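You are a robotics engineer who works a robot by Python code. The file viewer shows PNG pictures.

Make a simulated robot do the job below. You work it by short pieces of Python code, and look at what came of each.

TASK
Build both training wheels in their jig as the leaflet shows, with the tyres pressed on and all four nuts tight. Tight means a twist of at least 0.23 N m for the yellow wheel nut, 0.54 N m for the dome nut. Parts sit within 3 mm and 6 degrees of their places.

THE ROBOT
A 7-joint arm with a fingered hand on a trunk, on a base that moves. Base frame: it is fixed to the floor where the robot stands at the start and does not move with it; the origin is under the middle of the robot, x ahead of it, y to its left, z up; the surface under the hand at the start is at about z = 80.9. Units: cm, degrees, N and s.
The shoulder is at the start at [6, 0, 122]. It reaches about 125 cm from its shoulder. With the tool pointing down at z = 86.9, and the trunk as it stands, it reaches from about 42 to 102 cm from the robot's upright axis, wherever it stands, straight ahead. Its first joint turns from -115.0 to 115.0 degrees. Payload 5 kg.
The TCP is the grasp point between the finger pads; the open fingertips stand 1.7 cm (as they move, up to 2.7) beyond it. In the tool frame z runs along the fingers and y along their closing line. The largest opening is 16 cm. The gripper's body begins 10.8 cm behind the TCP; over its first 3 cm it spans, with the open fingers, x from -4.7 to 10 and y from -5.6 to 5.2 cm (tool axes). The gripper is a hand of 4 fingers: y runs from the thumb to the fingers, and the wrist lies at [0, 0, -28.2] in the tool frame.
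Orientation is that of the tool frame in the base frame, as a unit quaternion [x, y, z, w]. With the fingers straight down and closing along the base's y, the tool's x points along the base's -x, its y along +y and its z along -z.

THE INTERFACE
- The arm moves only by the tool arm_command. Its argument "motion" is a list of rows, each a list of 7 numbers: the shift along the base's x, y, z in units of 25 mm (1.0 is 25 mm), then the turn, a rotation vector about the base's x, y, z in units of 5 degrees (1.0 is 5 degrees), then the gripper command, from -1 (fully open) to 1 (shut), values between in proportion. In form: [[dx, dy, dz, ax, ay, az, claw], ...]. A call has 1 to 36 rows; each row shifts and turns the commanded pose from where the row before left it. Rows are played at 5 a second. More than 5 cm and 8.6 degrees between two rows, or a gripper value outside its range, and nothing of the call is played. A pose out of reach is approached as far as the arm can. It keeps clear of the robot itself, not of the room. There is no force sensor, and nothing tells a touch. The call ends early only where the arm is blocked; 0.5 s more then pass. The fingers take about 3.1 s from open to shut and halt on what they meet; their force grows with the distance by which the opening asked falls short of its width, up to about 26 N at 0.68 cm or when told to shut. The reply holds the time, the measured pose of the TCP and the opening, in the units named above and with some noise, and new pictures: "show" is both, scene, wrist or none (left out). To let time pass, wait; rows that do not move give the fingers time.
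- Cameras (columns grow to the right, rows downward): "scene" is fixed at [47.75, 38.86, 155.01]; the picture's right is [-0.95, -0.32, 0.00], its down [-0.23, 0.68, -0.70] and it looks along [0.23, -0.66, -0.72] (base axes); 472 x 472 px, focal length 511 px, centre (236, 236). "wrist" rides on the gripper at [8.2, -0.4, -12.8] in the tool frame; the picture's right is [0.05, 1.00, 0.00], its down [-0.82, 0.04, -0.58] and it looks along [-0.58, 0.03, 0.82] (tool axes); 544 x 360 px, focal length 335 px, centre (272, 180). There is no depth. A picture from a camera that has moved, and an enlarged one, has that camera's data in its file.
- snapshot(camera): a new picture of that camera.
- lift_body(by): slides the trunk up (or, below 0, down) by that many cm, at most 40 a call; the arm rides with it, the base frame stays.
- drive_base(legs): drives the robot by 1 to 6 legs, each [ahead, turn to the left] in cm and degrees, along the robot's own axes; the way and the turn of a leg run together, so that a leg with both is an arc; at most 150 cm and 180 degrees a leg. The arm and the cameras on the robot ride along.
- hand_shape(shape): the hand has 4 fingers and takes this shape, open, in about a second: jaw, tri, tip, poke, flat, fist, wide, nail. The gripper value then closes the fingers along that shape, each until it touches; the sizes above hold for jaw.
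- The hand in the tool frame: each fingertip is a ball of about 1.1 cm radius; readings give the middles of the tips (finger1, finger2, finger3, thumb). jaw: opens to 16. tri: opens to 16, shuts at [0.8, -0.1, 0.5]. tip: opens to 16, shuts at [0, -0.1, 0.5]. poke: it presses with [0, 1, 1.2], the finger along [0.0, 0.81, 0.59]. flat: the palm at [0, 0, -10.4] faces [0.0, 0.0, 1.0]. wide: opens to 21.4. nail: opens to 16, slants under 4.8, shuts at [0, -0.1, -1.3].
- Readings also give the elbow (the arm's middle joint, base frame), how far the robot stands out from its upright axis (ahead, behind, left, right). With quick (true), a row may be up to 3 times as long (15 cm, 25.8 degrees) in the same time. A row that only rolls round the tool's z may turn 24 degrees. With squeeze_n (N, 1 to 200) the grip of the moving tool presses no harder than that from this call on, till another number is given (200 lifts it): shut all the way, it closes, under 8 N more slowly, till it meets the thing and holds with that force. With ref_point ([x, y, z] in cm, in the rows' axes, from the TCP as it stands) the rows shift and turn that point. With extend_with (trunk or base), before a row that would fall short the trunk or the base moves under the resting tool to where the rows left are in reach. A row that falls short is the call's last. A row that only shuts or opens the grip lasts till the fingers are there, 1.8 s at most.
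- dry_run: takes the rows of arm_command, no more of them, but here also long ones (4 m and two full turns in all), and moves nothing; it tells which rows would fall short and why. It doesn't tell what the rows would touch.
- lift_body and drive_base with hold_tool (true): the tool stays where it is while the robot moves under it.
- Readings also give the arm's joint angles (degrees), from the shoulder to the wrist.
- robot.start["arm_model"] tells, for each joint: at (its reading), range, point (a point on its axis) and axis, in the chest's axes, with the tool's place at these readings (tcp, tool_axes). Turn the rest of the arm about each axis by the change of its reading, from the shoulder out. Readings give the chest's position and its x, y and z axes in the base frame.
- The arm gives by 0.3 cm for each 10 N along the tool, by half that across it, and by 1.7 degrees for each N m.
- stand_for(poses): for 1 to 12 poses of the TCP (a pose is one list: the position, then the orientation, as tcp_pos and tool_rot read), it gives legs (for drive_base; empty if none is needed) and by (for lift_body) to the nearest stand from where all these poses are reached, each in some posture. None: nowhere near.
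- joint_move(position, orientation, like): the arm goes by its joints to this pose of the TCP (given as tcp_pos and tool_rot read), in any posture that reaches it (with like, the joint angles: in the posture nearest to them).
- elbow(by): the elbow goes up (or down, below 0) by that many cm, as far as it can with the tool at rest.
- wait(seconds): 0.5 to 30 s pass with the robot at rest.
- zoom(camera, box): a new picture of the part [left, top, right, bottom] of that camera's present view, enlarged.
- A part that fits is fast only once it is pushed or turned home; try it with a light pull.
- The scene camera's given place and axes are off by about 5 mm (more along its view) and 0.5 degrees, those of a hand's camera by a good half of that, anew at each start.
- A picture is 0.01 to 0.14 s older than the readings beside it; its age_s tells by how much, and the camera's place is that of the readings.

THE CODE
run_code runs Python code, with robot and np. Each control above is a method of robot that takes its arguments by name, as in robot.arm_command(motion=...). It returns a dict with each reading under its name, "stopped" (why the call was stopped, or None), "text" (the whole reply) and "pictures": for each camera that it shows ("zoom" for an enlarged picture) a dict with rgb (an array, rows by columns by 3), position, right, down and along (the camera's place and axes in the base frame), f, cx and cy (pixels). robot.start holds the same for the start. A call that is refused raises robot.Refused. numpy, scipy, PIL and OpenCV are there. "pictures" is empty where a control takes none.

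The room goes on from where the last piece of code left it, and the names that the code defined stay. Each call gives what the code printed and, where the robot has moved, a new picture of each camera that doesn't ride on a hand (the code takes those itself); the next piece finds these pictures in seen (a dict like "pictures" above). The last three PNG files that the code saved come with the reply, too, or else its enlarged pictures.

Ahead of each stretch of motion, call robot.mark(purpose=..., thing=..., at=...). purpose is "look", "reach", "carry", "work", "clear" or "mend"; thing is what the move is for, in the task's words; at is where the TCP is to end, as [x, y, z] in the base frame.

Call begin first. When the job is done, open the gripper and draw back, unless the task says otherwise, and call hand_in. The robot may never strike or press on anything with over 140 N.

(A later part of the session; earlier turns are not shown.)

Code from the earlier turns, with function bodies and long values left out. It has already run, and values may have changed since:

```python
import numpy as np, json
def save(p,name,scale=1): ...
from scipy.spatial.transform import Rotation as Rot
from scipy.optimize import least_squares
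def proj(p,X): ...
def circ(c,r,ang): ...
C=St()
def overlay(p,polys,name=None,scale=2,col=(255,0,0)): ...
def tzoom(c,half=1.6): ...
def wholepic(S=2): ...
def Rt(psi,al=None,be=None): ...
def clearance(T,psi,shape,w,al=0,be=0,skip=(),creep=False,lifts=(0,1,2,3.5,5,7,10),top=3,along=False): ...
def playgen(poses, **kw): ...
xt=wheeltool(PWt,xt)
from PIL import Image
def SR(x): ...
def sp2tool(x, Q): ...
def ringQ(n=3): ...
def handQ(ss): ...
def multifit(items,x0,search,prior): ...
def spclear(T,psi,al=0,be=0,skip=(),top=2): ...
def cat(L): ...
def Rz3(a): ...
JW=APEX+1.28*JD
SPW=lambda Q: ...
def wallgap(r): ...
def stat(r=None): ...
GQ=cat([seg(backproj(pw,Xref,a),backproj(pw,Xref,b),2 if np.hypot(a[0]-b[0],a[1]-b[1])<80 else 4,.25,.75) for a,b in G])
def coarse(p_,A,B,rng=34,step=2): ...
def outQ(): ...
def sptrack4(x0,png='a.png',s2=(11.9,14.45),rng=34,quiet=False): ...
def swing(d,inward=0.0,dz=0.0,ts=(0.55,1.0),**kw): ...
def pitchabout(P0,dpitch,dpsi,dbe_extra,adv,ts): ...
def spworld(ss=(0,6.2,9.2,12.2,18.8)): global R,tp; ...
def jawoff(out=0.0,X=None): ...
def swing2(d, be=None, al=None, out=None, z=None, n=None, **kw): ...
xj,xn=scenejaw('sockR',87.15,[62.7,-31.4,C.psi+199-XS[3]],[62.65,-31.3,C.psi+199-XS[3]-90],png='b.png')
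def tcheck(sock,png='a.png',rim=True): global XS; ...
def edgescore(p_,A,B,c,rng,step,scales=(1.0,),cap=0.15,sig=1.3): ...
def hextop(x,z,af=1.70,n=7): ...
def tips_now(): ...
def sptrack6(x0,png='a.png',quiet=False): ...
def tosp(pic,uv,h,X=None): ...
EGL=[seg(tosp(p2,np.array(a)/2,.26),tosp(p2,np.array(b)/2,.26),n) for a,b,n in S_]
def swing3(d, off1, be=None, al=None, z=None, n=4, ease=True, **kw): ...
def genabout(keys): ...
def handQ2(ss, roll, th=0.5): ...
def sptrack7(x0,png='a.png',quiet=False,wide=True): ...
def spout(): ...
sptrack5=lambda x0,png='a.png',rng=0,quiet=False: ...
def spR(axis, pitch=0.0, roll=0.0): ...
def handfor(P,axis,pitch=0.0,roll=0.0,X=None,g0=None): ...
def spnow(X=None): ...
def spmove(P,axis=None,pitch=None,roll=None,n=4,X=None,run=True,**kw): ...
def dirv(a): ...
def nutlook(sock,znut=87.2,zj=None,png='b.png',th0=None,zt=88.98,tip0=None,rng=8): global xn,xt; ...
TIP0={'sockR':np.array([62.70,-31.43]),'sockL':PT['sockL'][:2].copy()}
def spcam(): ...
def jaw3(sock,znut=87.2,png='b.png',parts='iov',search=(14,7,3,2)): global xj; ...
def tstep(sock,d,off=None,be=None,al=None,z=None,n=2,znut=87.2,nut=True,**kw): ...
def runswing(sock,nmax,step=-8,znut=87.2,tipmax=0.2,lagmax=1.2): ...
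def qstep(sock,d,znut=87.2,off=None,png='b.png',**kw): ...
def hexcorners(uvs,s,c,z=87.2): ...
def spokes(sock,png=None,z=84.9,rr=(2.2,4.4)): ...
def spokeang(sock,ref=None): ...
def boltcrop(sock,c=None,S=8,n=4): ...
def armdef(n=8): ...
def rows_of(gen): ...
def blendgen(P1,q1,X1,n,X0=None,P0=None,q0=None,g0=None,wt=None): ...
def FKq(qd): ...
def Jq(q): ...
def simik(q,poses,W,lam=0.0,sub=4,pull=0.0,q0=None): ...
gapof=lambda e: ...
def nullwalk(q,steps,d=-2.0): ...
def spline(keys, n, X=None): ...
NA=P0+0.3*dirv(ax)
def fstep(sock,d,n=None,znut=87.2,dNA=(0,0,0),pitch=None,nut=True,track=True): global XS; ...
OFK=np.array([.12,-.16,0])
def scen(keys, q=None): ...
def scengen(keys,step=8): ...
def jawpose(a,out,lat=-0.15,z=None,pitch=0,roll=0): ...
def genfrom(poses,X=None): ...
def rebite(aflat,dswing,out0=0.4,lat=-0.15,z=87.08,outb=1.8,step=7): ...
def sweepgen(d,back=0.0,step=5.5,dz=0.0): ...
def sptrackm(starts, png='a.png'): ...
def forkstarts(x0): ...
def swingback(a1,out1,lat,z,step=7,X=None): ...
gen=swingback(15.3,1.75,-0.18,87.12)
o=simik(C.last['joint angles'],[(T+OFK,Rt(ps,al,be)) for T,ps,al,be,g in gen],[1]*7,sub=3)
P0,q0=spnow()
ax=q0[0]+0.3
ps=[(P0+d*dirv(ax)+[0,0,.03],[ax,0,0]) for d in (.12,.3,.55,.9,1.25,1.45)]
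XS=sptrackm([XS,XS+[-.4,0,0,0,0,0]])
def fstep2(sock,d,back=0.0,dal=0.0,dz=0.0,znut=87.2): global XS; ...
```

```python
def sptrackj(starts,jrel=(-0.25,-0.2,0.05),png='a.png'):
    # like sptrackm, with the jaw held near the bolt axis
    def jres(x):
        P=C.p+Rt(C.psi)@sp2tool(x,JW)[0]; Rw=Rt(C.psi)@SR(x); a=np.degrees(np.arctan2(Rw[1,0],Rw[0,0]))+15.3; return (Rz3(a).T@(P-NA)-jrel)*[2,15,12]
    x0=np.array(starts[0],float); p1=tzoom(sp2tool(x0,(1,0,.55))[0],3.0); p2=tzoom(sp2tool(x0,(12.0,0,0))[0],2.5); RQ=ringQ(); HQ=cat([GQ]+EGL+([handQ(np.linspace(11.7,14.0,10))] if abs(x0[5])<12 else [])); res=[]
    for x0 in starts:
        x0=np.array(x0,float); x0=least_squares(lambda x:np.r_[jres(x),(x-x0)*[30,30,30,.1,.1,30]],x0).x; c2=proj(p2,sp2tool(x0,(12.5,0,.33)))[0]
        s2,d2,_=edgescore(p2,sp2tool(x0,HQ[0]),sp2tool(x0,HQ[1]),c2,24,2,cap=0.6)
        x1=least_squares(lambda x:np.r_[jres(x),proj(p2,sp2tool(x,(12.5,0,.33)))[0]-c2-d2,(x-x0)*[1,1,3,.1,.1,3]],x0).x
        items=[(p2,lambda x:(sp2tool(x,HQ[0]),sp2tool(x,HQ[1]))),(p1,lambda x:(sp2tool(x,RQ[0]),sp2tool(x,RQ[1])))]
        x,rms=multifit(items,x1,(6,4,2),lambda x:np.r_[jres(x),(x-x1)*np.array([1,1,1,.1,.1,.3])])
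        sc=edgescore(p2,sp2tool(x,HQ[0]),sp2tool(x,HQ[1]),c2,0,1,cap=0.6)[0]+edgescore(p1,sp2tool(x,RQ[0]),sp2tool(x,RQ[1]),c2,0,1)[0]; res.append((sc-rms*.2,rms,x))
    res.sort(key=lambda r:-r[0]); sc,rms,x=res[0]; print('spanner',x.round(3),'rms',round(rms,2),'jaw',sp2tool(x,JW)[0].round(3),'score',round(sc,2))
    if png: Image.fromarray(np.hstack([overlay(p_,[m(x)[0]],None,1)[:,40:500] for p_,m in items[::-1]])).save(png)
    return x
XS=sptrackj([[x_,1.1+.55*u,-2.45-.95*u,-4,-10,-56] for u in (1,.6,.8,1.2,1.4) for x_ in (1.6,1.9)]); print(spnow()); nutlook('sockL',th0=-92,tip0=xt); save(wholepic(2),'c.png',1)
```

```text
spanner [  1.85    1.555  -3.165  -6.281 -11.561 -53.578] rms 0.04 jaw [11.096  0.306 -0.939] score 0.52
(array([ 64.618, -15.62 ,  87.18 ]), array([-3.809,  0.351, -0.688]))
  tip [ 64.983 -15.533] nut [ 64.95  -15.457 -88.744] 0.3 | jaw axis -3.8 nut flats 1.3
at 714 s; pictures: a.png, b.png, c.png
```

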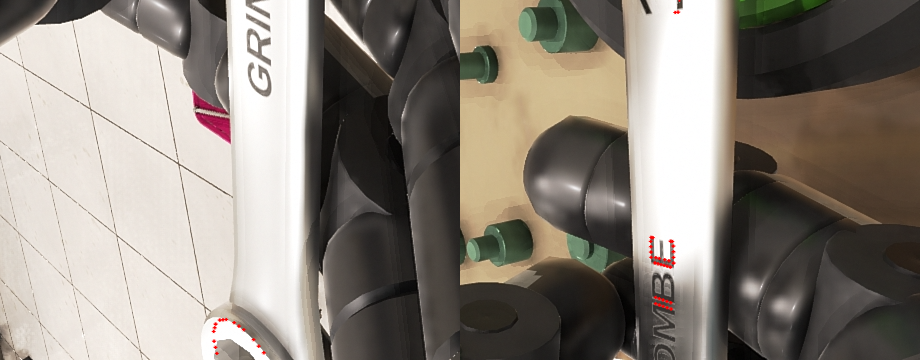

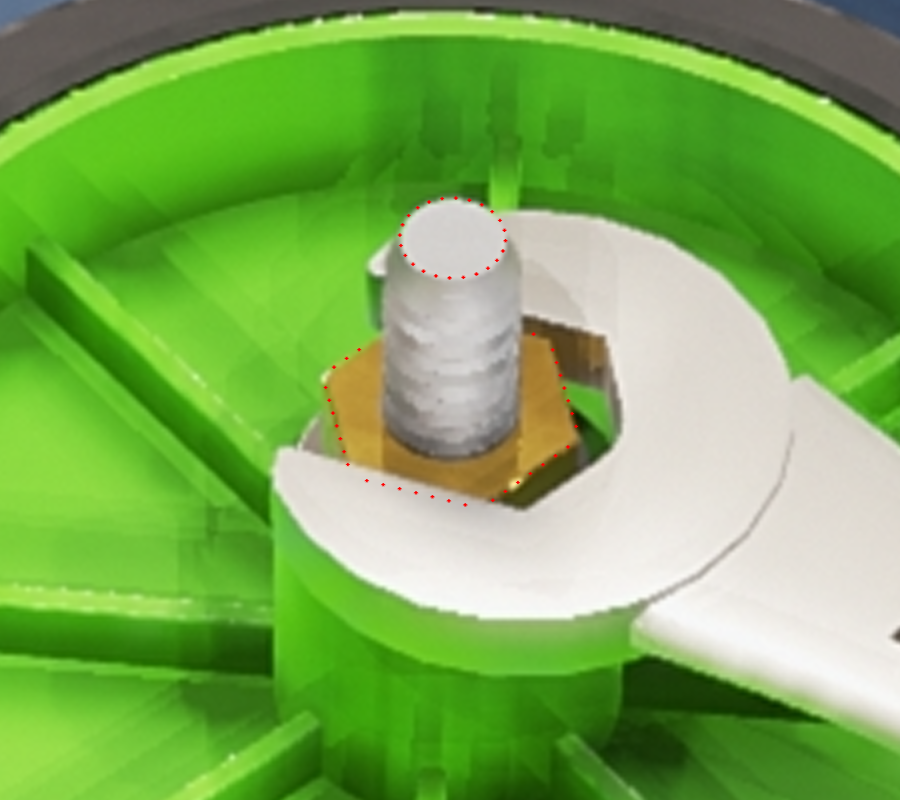

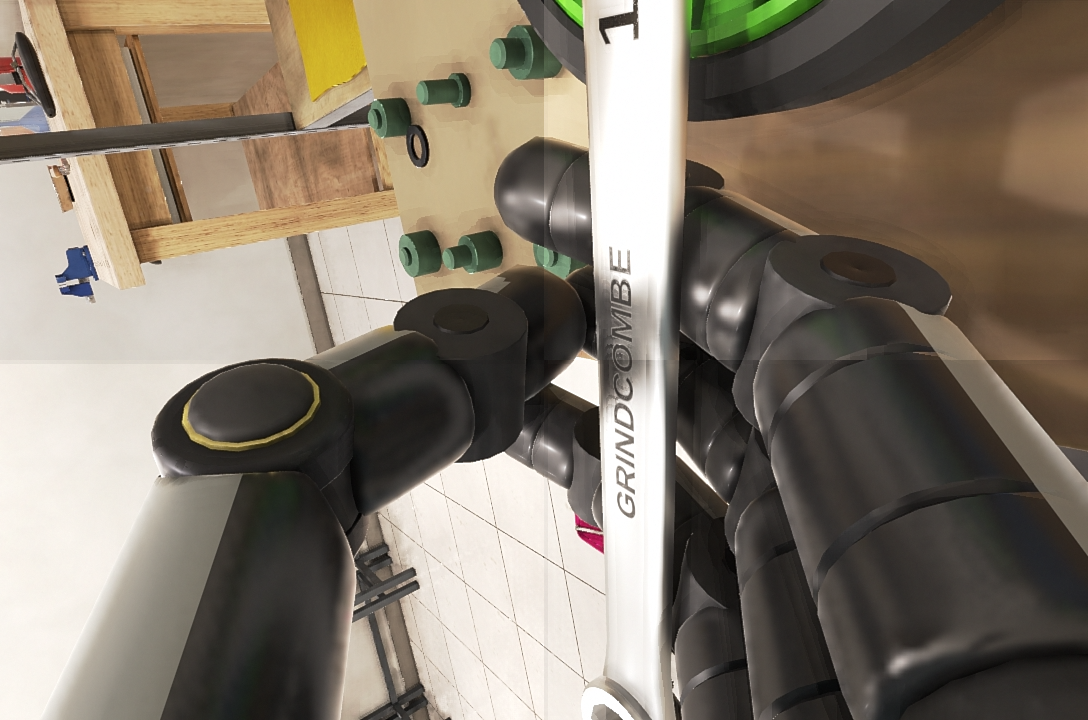

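```python
def tiltback(X1,ax1,out,z,n=12,lat=-0.05,al1=None):
    P0,q0=spnow(); X0=XS.copy(); P1=np.r_[NA[:2],z]-out*dirv(ax1)+lat*dirv(ax1+90); gen=[]; g0=None; wt=np.r_[.4,.75,np.ones(n-4),.7,.35]
    for t in np.cumsum(wt)/wt.sum():
        X=X0+(X1-X0)*np.array([t,t**1.6,t**1.6,t**1.6,t**1.6,t]); P=P0+(P1-P0)*t; P[2]=P0[2]+(z-P0[2])*min(1,2*t)
        T,ps,al,be=handfor(P,q0[0]+(ax1-q0[0])*t,q0[1]*(1-t),q0[2]*(1-t),X=X,g0=g0); g0=[ps,al,be]; gen.append((T,ps,al,be,C.g))
    return gen
XV=np.array([1.85,0.55,-2.35,-1.0,-3.5,0.0])
gen=tiltback(XV,-3.8,0.2,86.9)
T,ps,al,be,g=gen[-1]; offV=Rt(ps,al,be).T@(NA-T); gs=[(NA-Rt(p_,al,be)@offV,p_,al,be,g) for p_ in np.arange(ps-6,-325,-6)]
o=simik(C.last['joint angles'],[(T+OFK,Rt(ps,al,be)) for T,ps,al,be,g in gen+gs],[1]*7,sub=3)
for (T,ps,al,be,g),(q,e) in list(zip(gen+gs,o))[1::2]: print(T.round(1),round(ps,1),round(al),round(be,1),q.round(0),gapof(e),clearance(T-[0,0,.5],ps,'jaw',-1,al,be,skip=('yL','yR'))[:3])
```

```text
[55.7 -9.  86. ] -210.0 48 3.9 [ 54.  53.  21. 129.  81.  32.  -1.] 20.4 [(0.78, 'wheelL', 'outer'), (3.91, 'pgL2', 'thumb'), (4.93, 'plate', 'outer')]
[55.4 -9.4 85.3] -207.9 37 5.6 [ 50.  49.  21. 131.  86.  23.  -3.] 23.9 [(0.79, 'wheelL', 'outer'), (3.65, 'pgL2', 'thumb'), (4.74, 'plate', 'outer')]
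[55.1 -9.9 84.7] -205.6 27 6.3 [ 45.  46.  20. 132.  89.  13.  -4.] 27.8 [(0.83, 'wheelL', 'outer'), (3.83, 'pgL2', 'thumb'), (4.74, 'plate', 'outer')]
[ 54.7 -10.5  84.4] -203.4 16 6.0 [ 36.  43.  16. 132.  82.   6.   7.] 33.5 [(0.91, 'wheelL', 'outer'), (4.24, 'pgL2', 'thumb'), (4.92, 'plate', 'outer')]
[ 54.3 -11.2  84.4] -201.2 6 4.6 [ 11.  41.  -6. 131.  68.  10.  29.] 47.4 [(1.05, 'wheelL', 'outer'), (4.45, 'pgL2', 'thumb'), (5.21, 'plate', 'outer')]
[ 54.1 -11.6  84.4] -200.1 0 3.5 [ -2.  42. -17. 130.  61.  13.  39.] 54.7 [(1.15, 'wheelL', 'outer'), (4.57, 'pgL2', 'thumb'), (5.38, 'plate', 'outer')]
[55.1 -9.4 84.4] -212.1 0 3.5 [ -9.  43. -23. 129.  64.  15.  52.] 59.2 [(1.14, 'wheelL', 'outer'), (2.76, 'pgL2', 'thumb'), (5.0, 'plate', 'outer')]
[56.5 -7.5 84.4] -224.1 0 3.5 [-17.  45. -28. 127.  65.  19.  68.] 63.9 [(1.13, 'wheelL', 'outer'), (1.28, 'pgL2', 'thumb'), (3.86, 'pgL1', 'thumb')]
[58.4 -6.  84.4] -236.1 0 3.5 [-23.  48. -33. 124.  65.  24.  84.] 68.1 [(-0.18, 'pgL2', 'outer'), (1.12, 'wheelL', 'outer'), (2.04, 'pgL1', 'thumb')]
[60.5 -4.8 84.4] -248.1 0 3.5 [-28.  51. -38. 121.  64.  28.  99.] 71.6 [(0.21, 'pgL2', 'outer'), (0.3, 'pgL1', 'thumb'), (1.1, 'wheelL', 'outer')]
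[62.8 -4.2 84.4] -260.1 0 3.5 [-31.  54. -42. 117.  64.  33. 115.] 74.2 [(-0.61, 'pgL1', 'thumb'), (1.08, 'wheelL', 'outer'), (1.75, 'slpL', 'outer')]
[65.2 -4.  84.4] -272.1 0 3.5 [-33.  57. -45. 113.  63.  38. 129.] 76.0 [(-0.39, 'pgL1', 'mid'), (0.34, 'slpL', 'outer'), (1.07, 'wheelL', 'outer')]
[67.5 -4.3 84.4] -284.1 0 3.5 [-34.  60. -48. 109.  63.  43. 143.] 77.1 [(1.04, 'wheelL', 'outer'), (1.15, 'ringL', 'outer'), (1.32, 'pgL1', 'mid')]
[69.8 -5.1 84.4] -296.1 0 3.5 [-33.  63. -51. 105.  63.  47. 156.] 77.4 [(0.88, 'ringL', 'outer'), (1.03, 'wheelL', 'outer'), (2.53, 'brL', 'thumb')]
[71.8 -6.3 84.4] -308.1 0 3.5 [-32.  66. -53. 101.  64.  51. 168.] 77.2 [(0.77, 'brL', 'outer'), (1.01, 'wheelL', 'outer'), (1.39, 'supL', 'thumb')]
[73.6 -8.  84.4] -320.1 0 3.5 [-31.  68. -55.  97.  64.  54. 180.] 76.5 [(-0.32, 'brL', 'outer'), (-0.07, 'supL', 'outer'), (0.99, 'wheelL', 'outer')]
at 714 s; pictures: none, as the robot has not moved
```

```python
r=playgen(gen); stat(); print(r['fingertips'])
XS=sptrackj([XV,XV+[0,.2,-.3,-1.5,-2,-3],XV+[0,.4,-.6,-3,-4,-3],XV+[0,.7,-1.1,-5,-7,-3]],jrel=(-.2,-.05,-.1)); print(spnow()); nutlook('sockL',th0=-89,tip0=xt)
```

```text
t=719.5 cmd=[ 54.054 -11.593  84.442] psi=-200.1 err=[ 0.136 -0.147  0.068] dpsi=-0.07 tilt=[-1.05 -3.3 ] w=0.0 j=[-0.4, 41.7, -15.9, 129.8, 59.3, 11.8, 40.7] 
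  elbow [42.04, -0.59, 156.64] wall gap 54.1 chest [0.02, 0.01, 122.04] out [63.7, 31.0, 35.0, 35.0]
[[2.95, 0.03, 0.48], [0.03, 1.29, 1.19], [-3.03, -0.09, 0.56], [-0.02, -0.2, 0.25]]
spanner [ 1.837  0.483 -2.447 -1.464 -3.097 -1.671] rms 0.18 jaw [11.394 -0.149 -1.918] score 0.98
(array([ 64.674, -15.323,  87.052]), array([-3.336,  0.403, -1.699]))
  tip [ 64.99  -15.527] nut [ 64.966 -15.491 -89.525] 0.33 | jaw axis -3.3 nut flats 0.5
at 720 s; pictures: scene, a.png, b.png
```

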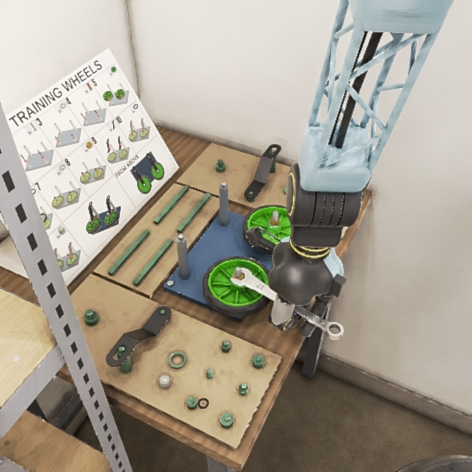

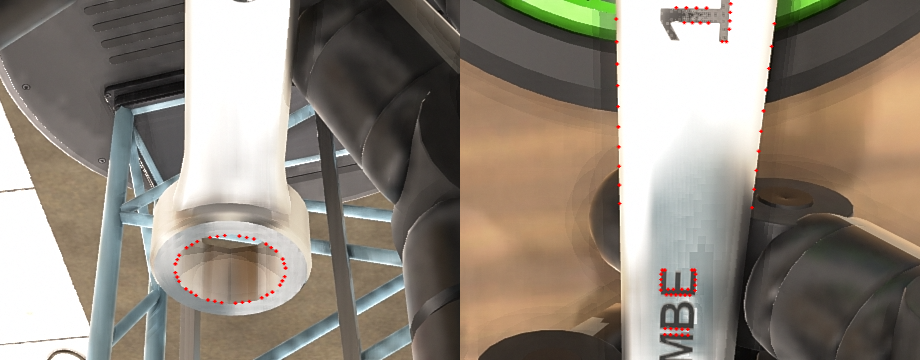

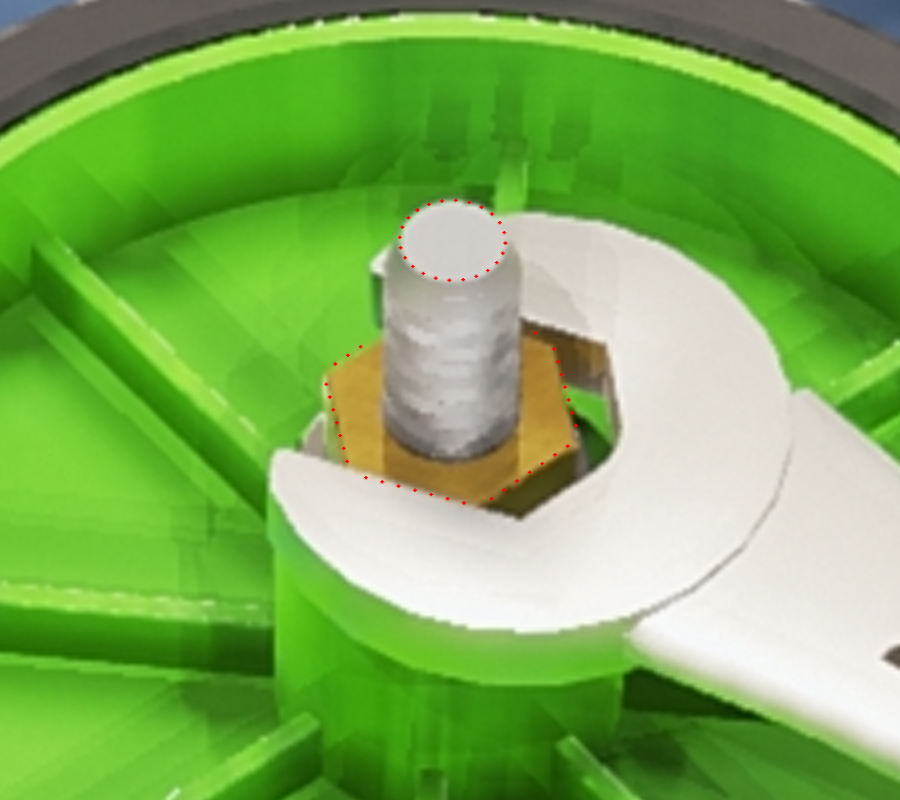

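```python
def vstep(d,be=None,off=None,n=None):
    r=swing3(d,off,be=be,n=n or (3 if abs(d)>8 else 2)); ft=np.array(r['fingertips']); e=Rt(C.psi).T@(np.array(r['tcp_pos'])-C.p)
    print('   tips y',ft[:,1],'err',e.round(2),'z',round(C.p[2],2),'elbow',r['elbow']); return ft,e
offV=Rt(C.psi).T@(NA-C.p); print(offV,NA)
for k,be_ in enumerate((2.0,0.0,-1.6,-1.6)):
    ft,e=vstep(-10,be=be_)
    if ft[2,1]>0.08 or abs(ft[1,1]-1.29)>.25 or e[1]>0.4: break
XS=sptrackj([XS,XS+[0,.2,-.3,-1.5,-2,-3],XS+[0,.4,-.4,-3,-2,-3]],jrel=(-.2,-.05,0)); print(spnow()); nutlook('sockL',tip0=xt)
```

```text
[11.593 -0.109 -1.865] [ 64.85  -15.43   87.011]
t=720.6 cmd=[54.829 -9.745 84.743] psi=-210.1 err=[ 0.071 -0.085  0.107] dpsi=0.19 tilt=[-0.89 -1.54] w=0.0 j=[-9.0, 43.1, -23.1, 128.4, 59.4, 17.5, 54.0] 
   tips y [ 0.03  1.29 -0.09 -0.2 ] err [ 0.11  0.04 -0.1 ] z 84.74 elbow [43.09, 4.1, 155.86]
t=721.7 cmd=[55.913 -8.045 85.146] psi=-220.1 err=[ 0.017 -0.065  0.134] dpsi=-0.25 tilt=[0.04 0.11] w=0.0 j=[-15.4, 44.9, -28.8, 126.2, 58.7, 23.4, 68.0] 
   tips y [ 0.03  1.29 -0.09 -0.2 ] err [ 0.05  0.04 -0.13] z 85.15 elbow [43.09, 7.99, 154.79]
t=722.7 cmd=[57.301 -6.569 85.471] psi=-230.1 err=[-0.041 -0.121  0.109] dpsi=0.30 tilt=[1.46 0.97] w=0.0 j=[-19.0, 46.4, -32.2, 123.9, 58.7, 28.4, 79.7] 
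   tips y [ 0.03  1.29 -0.09 -0.2 ] err [ 0.06  0.11 -0.11] z 85.47 elbow [43.19, 10.39, 153.99]
t=723.8 cmd=[58.955 -5.392 85.471] psi=-240.1 err=[ 0.025 -0.168  0.059] dpsi=0.35 tilt=[1.74 0.72] w=0.0 j=[-21.8, 47.8, -34.3, 121.9, 60.1, 30.9, 90.5] 
   tips y [ 0.03  1.29 -0.09 -0.2 ] err [ 0.16  0.06 -0.06] z 85.47 elbow [43.44, 12.53, 152.84]
spanner [ 1.88   0.53  -2.43  -1.269 -2.642 -2.346] rms 0.21 jaw [11.443 -0.069 -1.972] score 0.98
(array([ 64.743, -15.322,  87.123]), array([-43.525,  -4.241,  -2.249]))
  tip [ 64.873 -15.862] nut [  64.912  -15.723 -137.255] 0.41 | jaw axis -43.5 nut flats -47.3
at 724 s; pictures: scene, a.png, b.png
```

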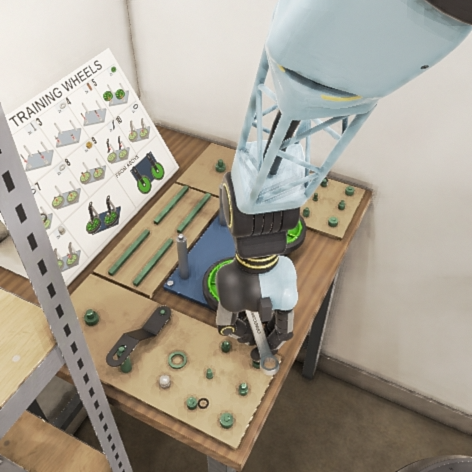

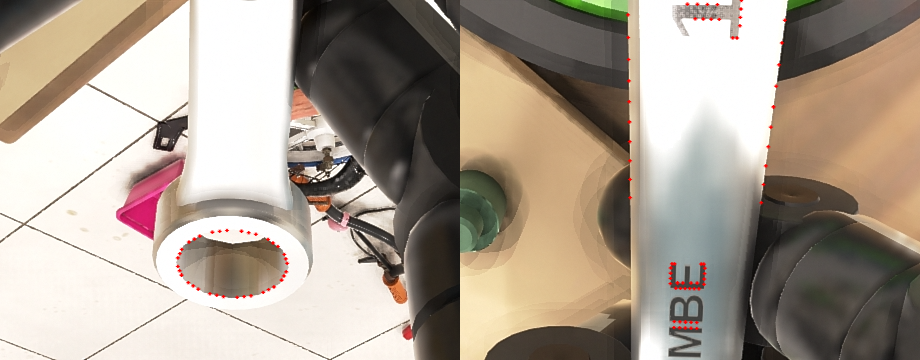

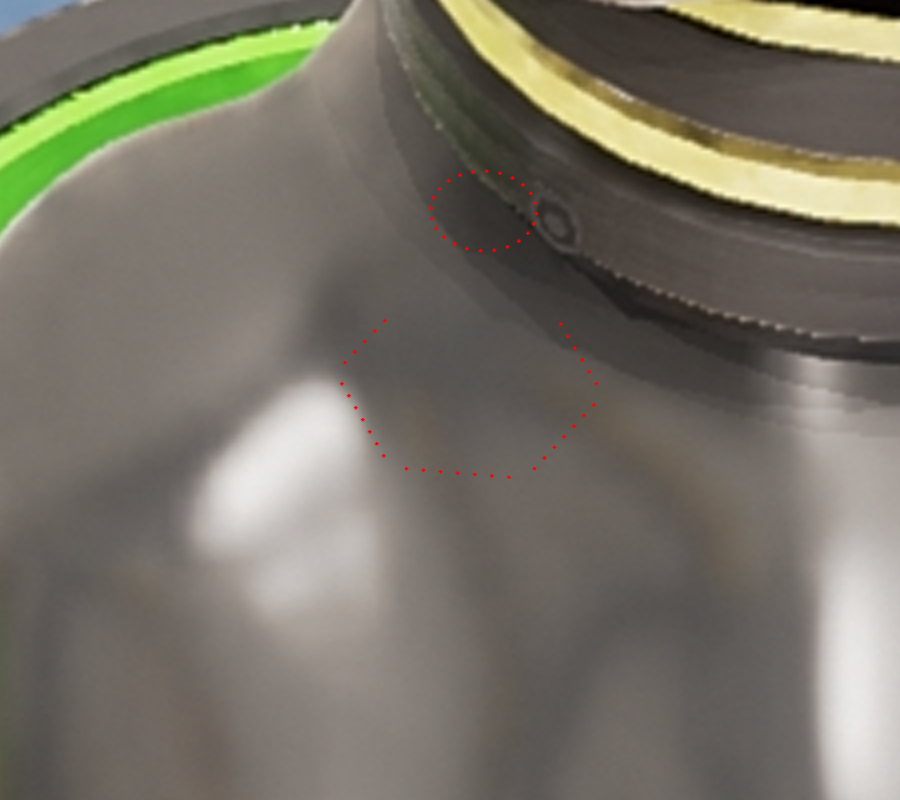

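```python
for k in range(4):
    ft,e=vstep(-10)
    if ft[2,1]>0.08 or abs(ft[1,1]-1.29)>.25 or e[1]>0.4: break
XS=sptrackj([XS,XS+[0,.2,-.3,-1.5,-2,-3],XS+[0,.4,-.4,-3,-2,-3]],jrel=(-.2,-.05,0.05)); print(spnow()); save(wholepic(2),'c.png',1)
```

```text
t=725.0 cmd=[60.787 -4.521 85.471] psi=-250.1 err=[ 0.163 -0.139  0.149] dpsi=-0.11 tilt=[1.73 0.47] w=0.0 j=[-24.6, 49.7, -36.9, 119.5, 60.8, 33.6, 102.5] 
   tips y [ 0.03  1.29 -0.09 -0.2 ] err [ 0.18 -0.11 -0.15] z 85.47 elbow [43.59, 14.75, 151.72]
t=726.1 cmd=[62.743 -3.981 85.471] psi=-260.1 err=[ 0.027 -0.079  0.069] dpsi=0.24 tilt=[1.85 0.25] w=0.0 j=[-26.2, 51.5, -38.8, 117.0, 61.9, 36.0, 112.9] 
   tips y [ 0.03  1.29 -0.09 -0.2 ] err [ 0.08 -0.01 -0.07] z 85.47 elbow [44.37, 15.84, 150.83]
t=727.1 cmd=[64.763 -3.789 85.471] psi=-270.1 err=[-0.023 -0.051  0.069] dpsi=0.26 tilt=[ 1.86 -0.08] w=0.0 j=[-27.5, 53.3, -40.8, 114.3, 62.6, 38.4, 123.7] 
   tips y [ 0.03  1.29 -0.09 -0.2 ] err [ 0.05  0.02 -0.07] z 85.47 elbow [44.59, 16.88, 149.32]
t=728.2 cmd=[66.786 -3.951 85.471] psi=-280.1 err=[-0.086 -0.099  0.099] dpsi=0.28 tilt=[ 1.69 -0.23] w=0.0 j=[-28.8, 55.8, -43.4, 111.4, 63.6, 41.4, 134.3] 
   tips y [ 0.03  1.29 -0.09 -0.2 ] err [ 0.11  0.07 -0.1 ] z 85.47 elbow [45.12, 18.18, 147.67]
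spanner [ 1.967  0.545 -2.479 -1.945 -2.533 -2.904] rms 0.16 jaw [11.522 -0.166 -2.036] score 0.94
(array([ 64.918, -15.375,  87.184]), array([-82.849,  -4.13 ,  -2.788]))
at 728 s; pictures: scene, a.png, c.png
```

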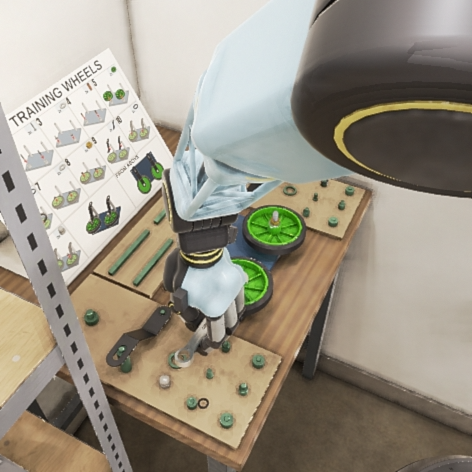

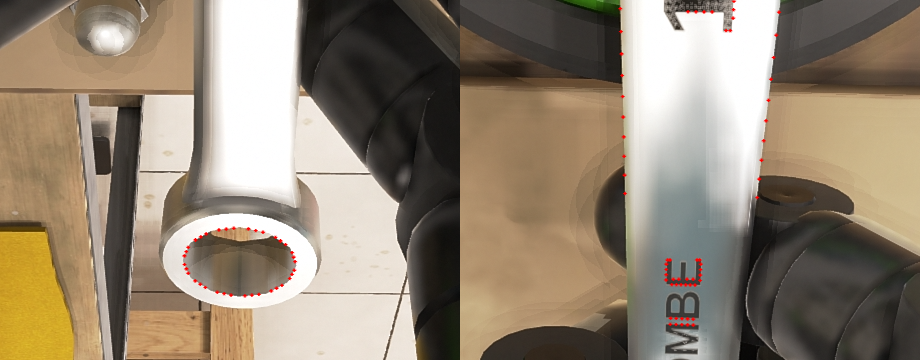

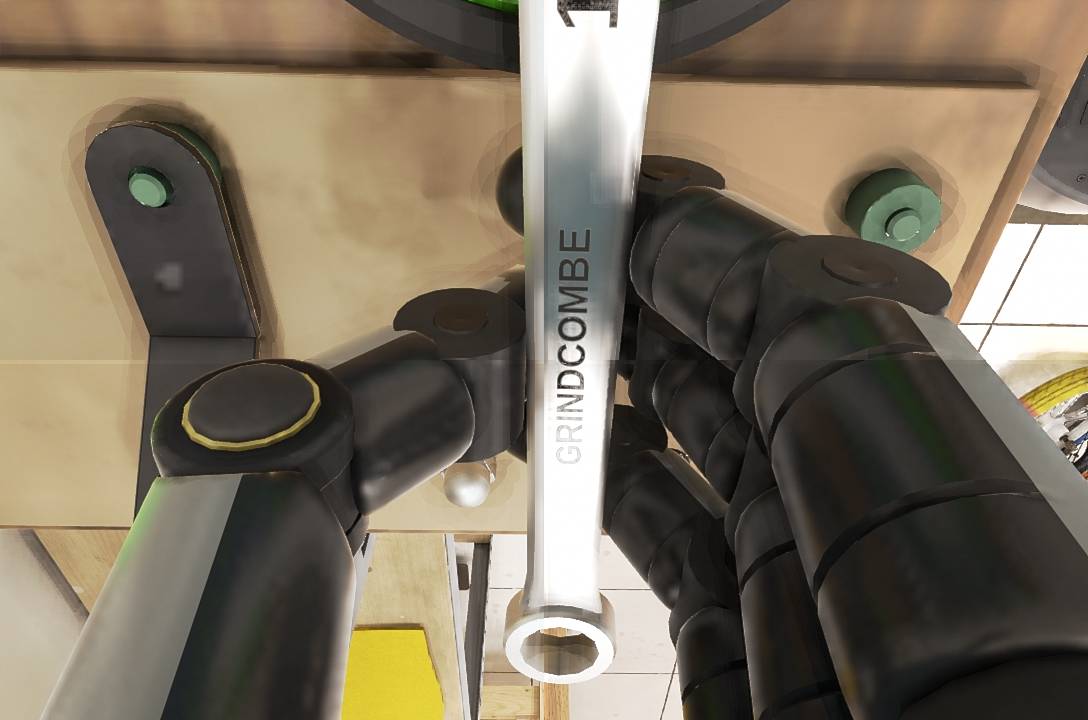

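```python
offV=Rt(C.psi).T@(NA-C.p); gs=[(NA-Rt(p_)@offV,p_,C.al,C.be,C.g) for p_ in np.arange(C.psi-8,-338,-8)]
for T,ps,al,be,g in gs: print(round(ps),clearance(T-[0,0,.55],ps,'jaw',-1,al,be,skip=('yL','yR','wheelL'))[:3],spclear(T,ps,al,be,('yL','yR','wheelL','socks'))[:1])
print(robot.dry_run(motion=rows_of(gs))['text'])
for k in range(3):
    ft,e=vstep(-10)
    if ft[2,1]>0.08 or abs(ft[1,1]-1.29)>.25 or e[1]>0.4: break
XS=sptrackj([XS,XS+[0,.2,-.3,-1.5,-2,-3],XS+[0,.4,-.4,-3,-2,-3]],jrel=(-.2,-.05,0.1)); print(spnow())
```

```text
-288 [(1.97, 'ringL', 'outer'), (2.34, 'pgL1', 'outer'), (3.16, 'slpL', 'outer')] [(4.86, 'brL', 'sp0')]
-296 [(2.0, 'ringL', 'outer'), (3.14, 'pgL1', 'outer'), (3.18, 'brL', 'thumb')] [(2.59, 'brL', 'sp0')]
-304 [(2.09, 'brL', 'outer'), (2.48, 'supL', 'thumb'), (2.72, 'ringL', 'outer')] [(1.66, 'brL', 'sp0')]
-312 [(1.04, 'brL', 'outer'), (1.57, 'supL', 'thumb'), (3.46, 'plate', 'outer')] [(1.82, 'brL', 'sp0')]
-320 [(0.92, 'brL', 'outer'), (1.16, 'supL', 'outer'), (2.91, 'posts', 'thumb')] [(2.77, 'brL', 'sp0')]
-328 [(0.92, 'brL', 'outer'), (1.12, 'supL', 'outer'), (1.34, 'posts', 'thumb')] [(4.59, 'brL', 'sp0')]
-336 [(-0.18, 'posts', 'thumb'), (1.25, 'brL', 'outer'), (1.58, 'supL', 'outer')] [(4.83, 'posts', 'sp7')]
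would fall short: row 6, 7 (row 6: joint 7 at its end (1 is at the shoulder); short by 0.8 cm and 4.0 degrees; another posture of the arm reaches the last pose; with extend_with the robot looks for a place from which the rows are in reach)
fingertips at the last pose, as now bent (base frame): [[72.7, -12.0, 85.0], [74.9, -9.5, 84.5], [78.2, -9.7, 85.2], [75.5, -11.0, 85.4]]
t=729.1 cmd=[68.75  -4.462 85.471] psi=-290.1 err=[-0.13  -0.038 -0.001] dpsi=0.31 tilt=[ 1.67 -0.79] w=0.0 j=[-29.0, 57.6, -45.1, 108.6, 64.4, 43.5, 144.8] 
   tips y [ 0.03  1.29  0.01 -0.2 ] err [ 0.08  0.11 -0.  ] z 85.47 elbow [45.76, 18.51, 146.3]
t=730.1 cmd=[70.595 -5.306 85.471] psi=-300.1 err=[ 0.065 -0.124  0.159] dpsi=0.10 tilt=[ 1.3 -1.1] w=0.0 j=[-28.9, 59.5, -46.9, 105.9, 65.0, 45.5, 155.4] 
   tips y [ 0.03  1.29  0.01 -0.2 ] err [ 0.07 -0.12 -0.16] z 85.47 elbow [46.76, 19.12, 144.97]
t=731.7 cmd=[72.266 -6.457 85.471] psi=-310.1 err=[-0.006 -0.153  0.079] dpsi=0.41 tilt=[ 1.1  -1.26] w=0.0 j=[-28.3, 61.4, -48.4, 103.1, 65.2, 47.8, 165.3] 
   tips y [ 0.03  1.29 -0.15 -0.2 ] err [ 0.12 -0.09 -0.08] z 85.47 elbow [47.38, 18.6, 143.47]
spanner [ 1.904  0.557 -2.464 -1.727 -3.271 -4.033] rms 0.21 jaw [11.455 -0.118 -1.89 ] score 0.95
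(array([ 64.945, -15.331,  87.04 ]), array([-113.065,   -4.869,   -3.923]))
at 732 s; pictures: scene, a.png
```

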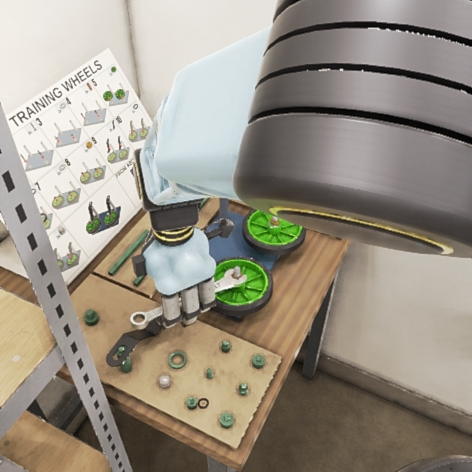

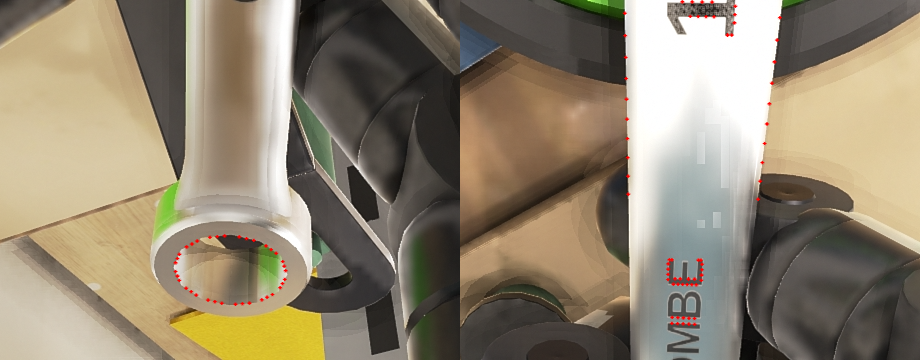

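```python
def depthfit(sock,th0,tip0=None,png='b.png'):
    # tip disc, shank foot on the nut and hexagon, all on one leaning axis through the socket
    s,box,im=boltcrop(sock,n=4); nutlook(sock,th0=th0,tip0=tip0,png=None,rng=12); piv=np.r_[TIP0[sock],82.7]; cam=s['position']
    def axis(x):
        d=np.array([x[0],x[1],88.98-82.7]); L=np.linalg.norm(d); d/=L; return d,Rot.align_vectors([d],[[0,0,1]])[0].as_matrix()
    view=np.arctan2(cam[1]-piv[1],cam[0]-piv[0])
    def m(x):
        d,Rm=axis(x); tip=piv+d*6.28; L=[]
        an=np.radians(np.arange(0,360,15)); L.append((circ([0,0,0],.38,an),circ([0,0,0],.38,an+.01)))
        an=view+np.radians(np.linspace(-55,55,14)); L.append((circ([0,0,-x[2]],.495,an),circ([0,0,-x[2]],.495,an+.01)))
        A,B=cat(L); return A@Rm.T+tip,B@Rm.T+tip
    best=None
    for D in (1.75,1.85,1.95):
        x0=np.r_[xt-TIP0[sock],D]; x,rms=multifit([(s,m)],x0,(2.5,1.5),lambda x:(x-x0)*.2); sc=edgescore(s,*[v[24:] for v in m(x)],np.zeros(2),0,1,sig=.8,cap=2)[0]
        if best is None or sc>best[0]: best=(sc,x,rms)
    sc,x,rms=best; print(sock,'lean',x[:2].round(3),'D',x[2].round(3),round(rms,2))
    o=overlay(s,[m(x)[0]],None,8); Image.fromarray(o[box[1]*8:box[3]*8,box[0]*8:box[2]*8]).save(png); return x
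depthfit('sockR',-116,png='a.png'); depthfit('sockL',-200,png='b.png')
```

```text
tip [ 62.887 -31.88 ] nut [  62.696  -31.736 -111.735] 0.47 | jaw axis -113.1 nut flats -21.7
sockR lean [ 0.163 -0.397] D 1.823 0.41
  tip [ 65.187 -15.706] nut [  65.147  -15.661 -204.048] 0.27 | jaw axis -113.1 nut flats -114.0
sockL lean [ 0.208 -0.172] D 1.934 0.18
at 733 s; pictures: a.png, b.png
```

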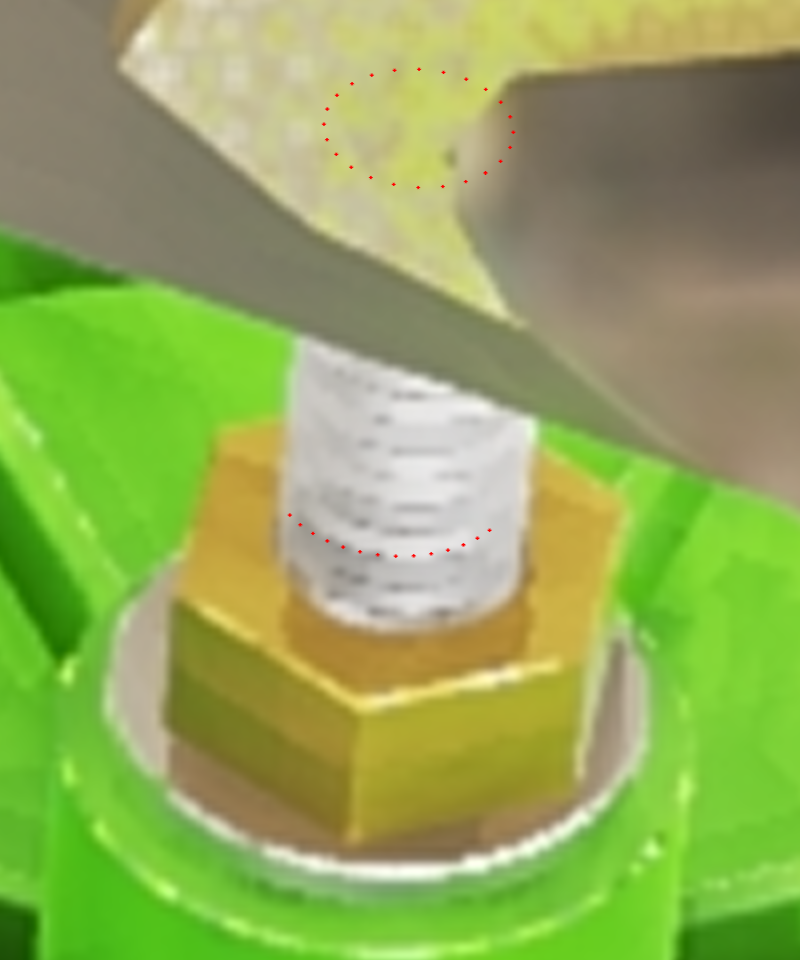

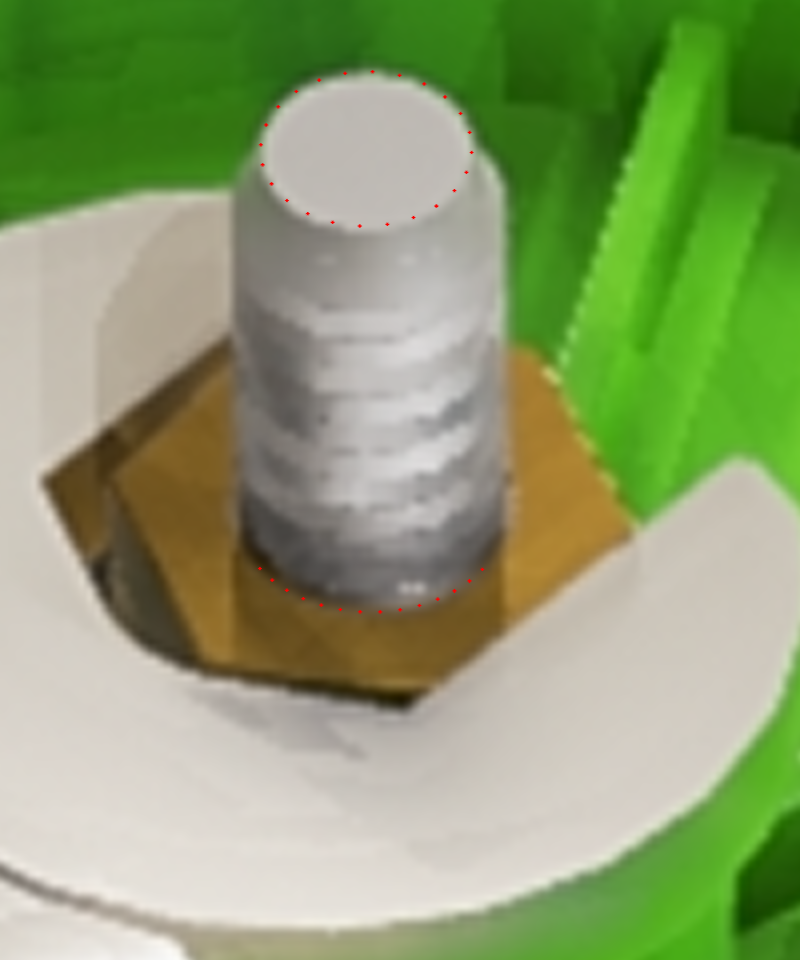

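```python
XFk=np.array([1.9,0.8,-2.07,-0.7,-5.5,-48.5]); P0,q0=spnow(); aflat=-113.0
Pf,qf=jawpose(aflat,0.15,-0.15,87.2); g1=blendgen(Pf,qf,XFk,12)
def chain(g,poses,X):
    g0=list(g[-1][1:4]); out=[]
    for P,q in poses:
        T,ps,al,be=handfor(P,*q,X=X,g0=g0); g0=[ps,al,be]; out.append((T,ps,al,be,C.g))
    return out
g2=chain(g1,[jawpose(aflat,o_,-0.15,87.25) for o_ in (.6,1.2,1.8,2.2)],XFk); g3=chain(g2,[jawpose(a,2.2,-0.15,87.25) for a in np.arange(aflat+7.5,aflat+121,7.5)],XFk)
G=g1+g2+g3; o=simik(C.last['joint angles'],[(T+OFK,Rt(ps,al,be)) for T,ps,al,be,g in G],[1]*7,sub=3)
for (T,ps,al,be,g),(q,e) in list(zip(G,o))[1::2]: print(T.round(1),round(ps),round(al),q.round(0),e.round(0),gapof(e),clearance(T-[0,0,.3],ps,'jaw',-2,al,be,skip=('yL','yR','wheelL'))[:2],spclear(T,ps,al,be,('yL','yR','wheelL','socks'))[:1])
print(robot.dry_run(motion=rows_of(G))['text'])
```

```text
[72.4 -6.6 85.5] -310 6 [-31.  61. -49. 106.  68.  42. 164.] [ 46.  20. 144.] 75.4 [(1.2, 'brL', 'outer'), (2.06, 'supL', 'outer')] [(1.65, 'brL', 'sp0')]
[72.7 -6.9 85.6] -311 15 [-35.  60. -49. 110.  74.  30. 161.] [ 45.  23. 144.] 77.6 [(1.18, 'brL', 'outer'), (1.8, 'supL', 'outer')] [(1.38, 'brL', 'sp0')]
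[72.9 -7.2 85.7] -311 25 [-37.  59. -46. 114.  85.  17. 152.] [ 43.  24. 145.] 78.6 [(1.31, 'brL', 'outer'), (1.72, 'supL', 'outer')] [(1.11, 'brL', 'sp0')]
[73.1 -7.3 85.9] -311 34 [-45.  64. -51. 117. 115.  14. 130.] [ 41.  30. 141.] 84.2 [(1.51, 'brL', 'outer'), (1.8, 'supL', 'outer')] [(0.84, 'brL', 'sp0')]
[73.2 -7.5 86.2] -311 44 [-55.  76. -59. 119. 130.  18. 127.] [ 37.  38. 132.] 91.5 [(1.77, 'brL', 'outer'), (2.0, 'supL', 'outer')] [(0.58, 'brL', 'sp0')]
[73.2 -7.5 86.3] -311 49 [-59.  82. -62. 120. 136.  18. 128.] [ 35.  41. 127.] 93.8 [(1.87, 'brL', 'outer'), (2.14, 'supL', 'outer')] [(0.45, 'brL', 'sp0')]
[73.6 -6.6 86.4] -311 49 [-59.  81. -61. 119. 135.  16. 128.] [ 35.  41. 128.] 93.8 [(1.52, 'brL', 'outer'), (2.4, 'supL', 'outer')] [(0.43, 'brL', 'sp0')]
[74.  -5.6 86.4] -311 49 [-59.  80. -61. 118. 135.  15. 129.] [ 35.  40. 129.] 93.7 [(0.8, 'brL', 'outer'), (2.44, 'supL', 'mid')] [(0.22, 'supL', 'sp0')]
[71.2 -3.6 86.4] -296 49 [-67.  92. -68. 127. 146.  38. 119.] [ 29.  44. 119.] 96.7 [(1.7, 'brL', 'outer'), (2.18, 'pgL1', 'outer')] [(2.48, 'brL', 'sp0')]
[67.9 -2.4 86.4] -281 49 [-69. 100. -70. 135. 156.  58. 107.] [ 27.  44. 112.] 96.3 [(1.52, 'slpL', 'outer'), (1.77, 'pgL1', 'outer')] [(4.11, 'slpL', 'sp3')]
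[64.4 -2.  86.4] -266 49 [-67. 107. -70. 140. 163.  80.  96.] [ 29.  42. 106.] 94.2 [(1.42, 'slpL', 'outer'), (1.7, 'pgL1', 'outer')] [(4.2, 'slpL', 'sp3')]
[60.9 -2.6 86.4] -251 49 [-60. 113. -71. 142. 168. 101.  86.] [ 32.  37. 101.] 90.2 [(1.66, 'pgL3', 'outer'), (1.89, 'pgL1', 'outer')] [(3.94, 'pgL3', 'sp0')]
[57.8 -4.1 86.4] -236 49 [-51. 120. -74. 141. 171. 121.  77.] [36. 31. 96.] 84.2 [(2.17, 'pgL2', 'mid'), (2.72, 'pgL3', 'outer')] [(4.8, 'pgL2', 'sp4')]
[55.1 -6.3 86.4] -221 49 [-41. 127. -80. 137. 173. 138.  69.] [39. 23. 92.] 76.9 [(2.86, 'pgL2', 'mid'), (5.65, 'pgL1', 'outer')] [(6.17, 'pgL2', 'sp5')]
[53.  -9.1 86.4] -206 49 [-31. 133. -88. 130. 175. 150.  61.] [40. 15. 88.] 69.6 [(5.41, 'pgL2', 'thumb'), (7.49, 'plate', 'outer')] [(6.33, 'plate', 'sp11')]
[ 51.8 -12.4  86.4] -191 49 [-21. 137. -99. 121. 177. 159.  54.] [40.  9. 86.] 62.8 [(6.93, 'wheelR', 'palm'), (7.94, 'pgL2', 'outer')] [(6.29, 'plate', 'sp11')]
every row is in reach
fingertips at the last pose, as now bent (base frame): [[54.8, -12.9, 86.3], [51.8, -12.7, 84.7], [48.9, -11.5, 86.1], [51.8, -12.3, 86.5]]
at 733 s; pictures: scene
```

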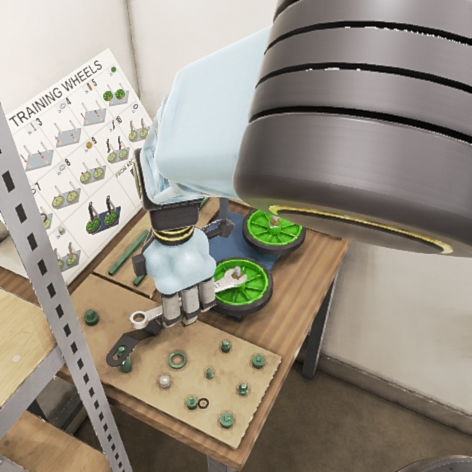

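```python
q=np.array(C.last['joint angles'])
for qq,e in nullwalk(q,50,d=2.0)[3::5]:
    o=simik(qq,[(T+OFK,Rt(ps,al,be)) for T,ps,al,be,g in g1+g2],[1]*7,sub=3); print(qq.round(0),e.round(1),'-> fork',o[-1][0].round(0),o[-1][1].round(0),'max j7',max(x[0][6] for x in o).round(0))
```

```text
[-26.  59. -44. 103.  61.  45. 168.] [ 47.4  16.5 145. ] -> fork [-18.  52.  -9. 118.  64. -38. 168.] [ 46.  12. 149.] max j7 171.0
[-22.  56. -39. 103.  56.  41. 171.] [ 47.3  13.9 146.8] -> fork [-24.  53. -16. 118.  63. -33. 173.] [ 45.  16. 149.] max j7 175.0
[-19.  54. -34. 103.  50.  38. 175.] [ 47.2  11.4 148.2] -> fork [-30.  55. -23. 118.  62. -28. 178.] [ 44.  20. 147.] max j7 180.0
[-15.  52. -29. 103.  44.  35. 179.] [ 47.1   8.9 149.4] -> fork [-35.  57. -30. 118.  59. -23. 184.] [ 43.  24. 146.] max j7 186.0
[-11.  51. -24. 103.  38.  33. 183.] [ 46.9   6.6 150.2] -> fork [-40.  60. -35. 118.  55. -19. 192.] [ 42.  27. 144.] max j7 193.0
[ -8.  50. -19. 103.  32.  31. 188.] [ 46.8   4.4 150.9] -> fork [-44.  62. -40. 118.  48. -16. 200.] [ 41.  30. 142.] max j7 201.0
[ -5.  49. -15. 103.  25.  30. 193.] [ 46.6   2.3 151.4] -> fork [-46.  64. -43. 118.  42. -14. 209.] [ 40.  31. 141.] max j7 209.0
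[ -1.  49. -10. 103.  19.  29. 198.] [ 46.4   0.2 151.7] -> fork [-48.  65. -45. 118.  35. -12. 217.] [ 40.  33. 140.] max j7 217.0
[  2.  48.  -6. 103.  12.  28. 203.] [ 46.3  -1.7 151.9] -> fork [-49.  67. -47. 118.  28. -11. 225.] [ 39.  34. 139.] max j7 225.0
[  5.  48.  -2. 103.   6.  28. 209.] [ 46.1  -3.6 152. ] -> fork [-50.  68. -48. 118.  21. -10. 233.] [ 39.  34. 138.] max j7 233.0
at 733 s; pictures: none, as the robot has not moved
```

```python
def backswing(gprev,a0,a1,X,out=2.3,z0=87.25,zm=87.9,z1=87.2,out1=1.9,lat=-0.15,almin=0,n=24,f0=.3,f1=.35):
    ps=[]; wt=np.r_[.4,.75,np.ones(n-4),.7,.35]
    for t in np.cumsum(wt)/wt.sum():
        sm=lambda u:(lambda v:v*v*(3-2*v))(np.clip(u,0,1)); b=min(sm(t/f0),sm((1-t)/f1)); roll=(X[5]+almin)*b; a=a0+(a1-a0)*np.interp(t,[0,f0*.6,1-f1*.5,1],[0,.06,.94,1])
        ps.append(jawpose(a,out+(out1-out)*sm((t-.8)/.2),lat,(z0 if t<.5 else z1)+(zm-(z0 if t<.5 else z1))*b,0,roll))
    return chain(gprev,ps,X)
g3=backswing(g2,aflat,aflat+120,XFk,n=30)
G=g1+g2+g3; o=simik(C.last['joint angles'],[(T+OFK,Rt(ps,al,be)) for T,ps,al,be,g in G],[1]*7,sub=3)
for (T,ps,al,be,g),(q,e) in list(zip(G,o))[15::2]: print(T.round(1),round(ps),round(al),q.round(0),e.round(0),gapof(e),clearance(T-[0,0,.5],ps,'jaw',-2,al,be,skip=('yL','yR'))[:2],spclear(T,ps,al,be,('yL','yR','socks'))[:1])
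print(np.abs(np.array(rows_of(G))[:,3:6]).max(), np.linalg.norm(np.array(rows_of(G))[:,3:6],axis=1).max()*5)
```

```text
[74.  -5.6 86.4] -311 49 [-59.  80. -61. 118. 135.  15. 129.] [ 35.  40. 129.] 93.7 [(0.67, 'brL', 'outer'), (2.25, 'supL', 'mid')] [(0.13, 'wheelL', 'sp12')]
[73.7 -5.3 86.3] -310 46 [-58.  78. -60. 119. 133.  16. 127.] [ 35.  40. 130.] 93.2 [(0.69, 'brL', 'outer'), (2.34, 'supL', 'mid')] [(0.18, 'supL', 'sp0')]
[73.  -4.7 86.1] -306 33 [-46.  63. -49. 117. 113.  12. 128.] [ 40.  30. 142.] 84.6 [(0.66, 'brL', 'outer'), (2.63, 'supL', 'mid')] [(0.15, 'wheelL', 'sp12')]
[72. -4. 86.] -302 17 [-31.  53. -37. 112.  50.  18. 174.] [ 43.  19. 149.] 74.1 [(0.78, 'brL', 'outer'), (2.9, 'ringL', 'outer')] [(0.14, 'wheelL', 'sp12')]
[69.2 -2.7 85.9] -290 3 [-27.  52. -35. 109.  43.  31. 166.] [ 44.  17. 150.] 71.4 [(2.07, 'ringL', 'outer'), (2.85, 'dL', 'outer')] [(-0.04, 'wheelL', 'sp12')]
[66.4 -2.1 85.9] -278 0 [-25.  50. -32. 111.  39.  30. 157.] [ 44.  15. 151.] 70.1 [(1.44, 'slpL', 'outer'), (1.75, 'pgL1', 'outer')] [(-0.12, 'wheelL', 'sp12')]
[63.7 -2.  85.9] -267 0 [-23.  47. -28. 116.  37.  25. 146.] [ 43.  13. 153.] 68.1 [(0.6, 'slpL', 'outer'), (1.16, 'pgL1', 'outer')] [(0.05, 'wheelL', 'sp12')]
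[61.  -2.5 85.9] -255 0 [-19.  44. -23. 121.  34.  19. 135.] [ 42.  11. 155.] 65.4 [(1.24, 'pgL3', 'outer'), (1.45, 'pgL1', 'outer')] [(0.29, 'wheelL', 'sp12')]
[58.5 -3.6 85.9] -243 0 [-14.  42. -18. 125.  30.  14. 125.] [ 42.   7. 157.] 62.0 [(1.47, 'pgL2', 'mid'), (1.71, 'pgL3', 'outer')] [(0.02, 'wheelL', 'sp12')]
[56.2 -5.1 85.9] -232 0 [ -7.  40. -13. 129.  25.   9. 115.] [ 41.   4. 158.] 58.1 [(1.56, 'pgL2', 'thumb'), (3.08, 'wheelL', 'outer')] [(-0.05, 'wheelL', 'sp12')]
[54.4 -7.  85.9] -220 1 [  2.  38.  -6. 132.  19.   5. 105.] [ 40.  -1. 159.] 53.0 [(3.0, 'pgL2', 'thumb'), (3.09, 'wheelL', 'outer')] [(0.13, 'wheelL', 'sp12')]
[53.  -9.  85.9] -209 10 [ 28.  39.  14. 135.   9.  -0.  92.] [ 37. -15. 158.] 38.6 [(3.09, 'wheelL', 'outer'), (4.96, 'pgL2', 'thumb')] [(0.25, 'wheelL', 'sp12')]
[ 52.1 -11.2  86. ] -198 23 [ 58.  47.  34. 132.  -3.   7.  78.] [ 29. -32. 153.] 21.0 [(3.1, 'wheelL', 'outer'), (7.04, 'pgL2', 'outer')] [(0.04, 'wheelL', 'sp12')]
[ 52.1 -11.6  86.2] -195 38 [ 74.  59.  45. 127.  -6.  18.  69.] [ 21. -42. 145.] 10.3 [(2.97, 'wheelL', 'outer'), (7.24, 'pgL2', 'outer')] [(0.01, 'wheelL', 'sp12')]
[ 52.1 -12.1  86.3] -193 47 [ 80.  67.  48. 123.  -6.  28.  64.] [ 17. -46. 139.] 5.9 [(2.8, 'wheelL', 'outer'), (7.13, 'wheelR', 'palm')] [(0.03, 'wheelL', 'sp12')]
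[ 52.1 -12.4  86.3] -191 49 [ 81.  68.  49. 121.  -6.  31.  62.] [ 17. -46. 138.] 5.4 [(2.77, 'wheelL', 'outer'), (6.6, 'wheelR', 'palm')] [(0.06, 'wheelL', 'sp12')]
1.4445407990520809 9.553402193273362
at 733 s; pictures: none, as the robot has not moved
```

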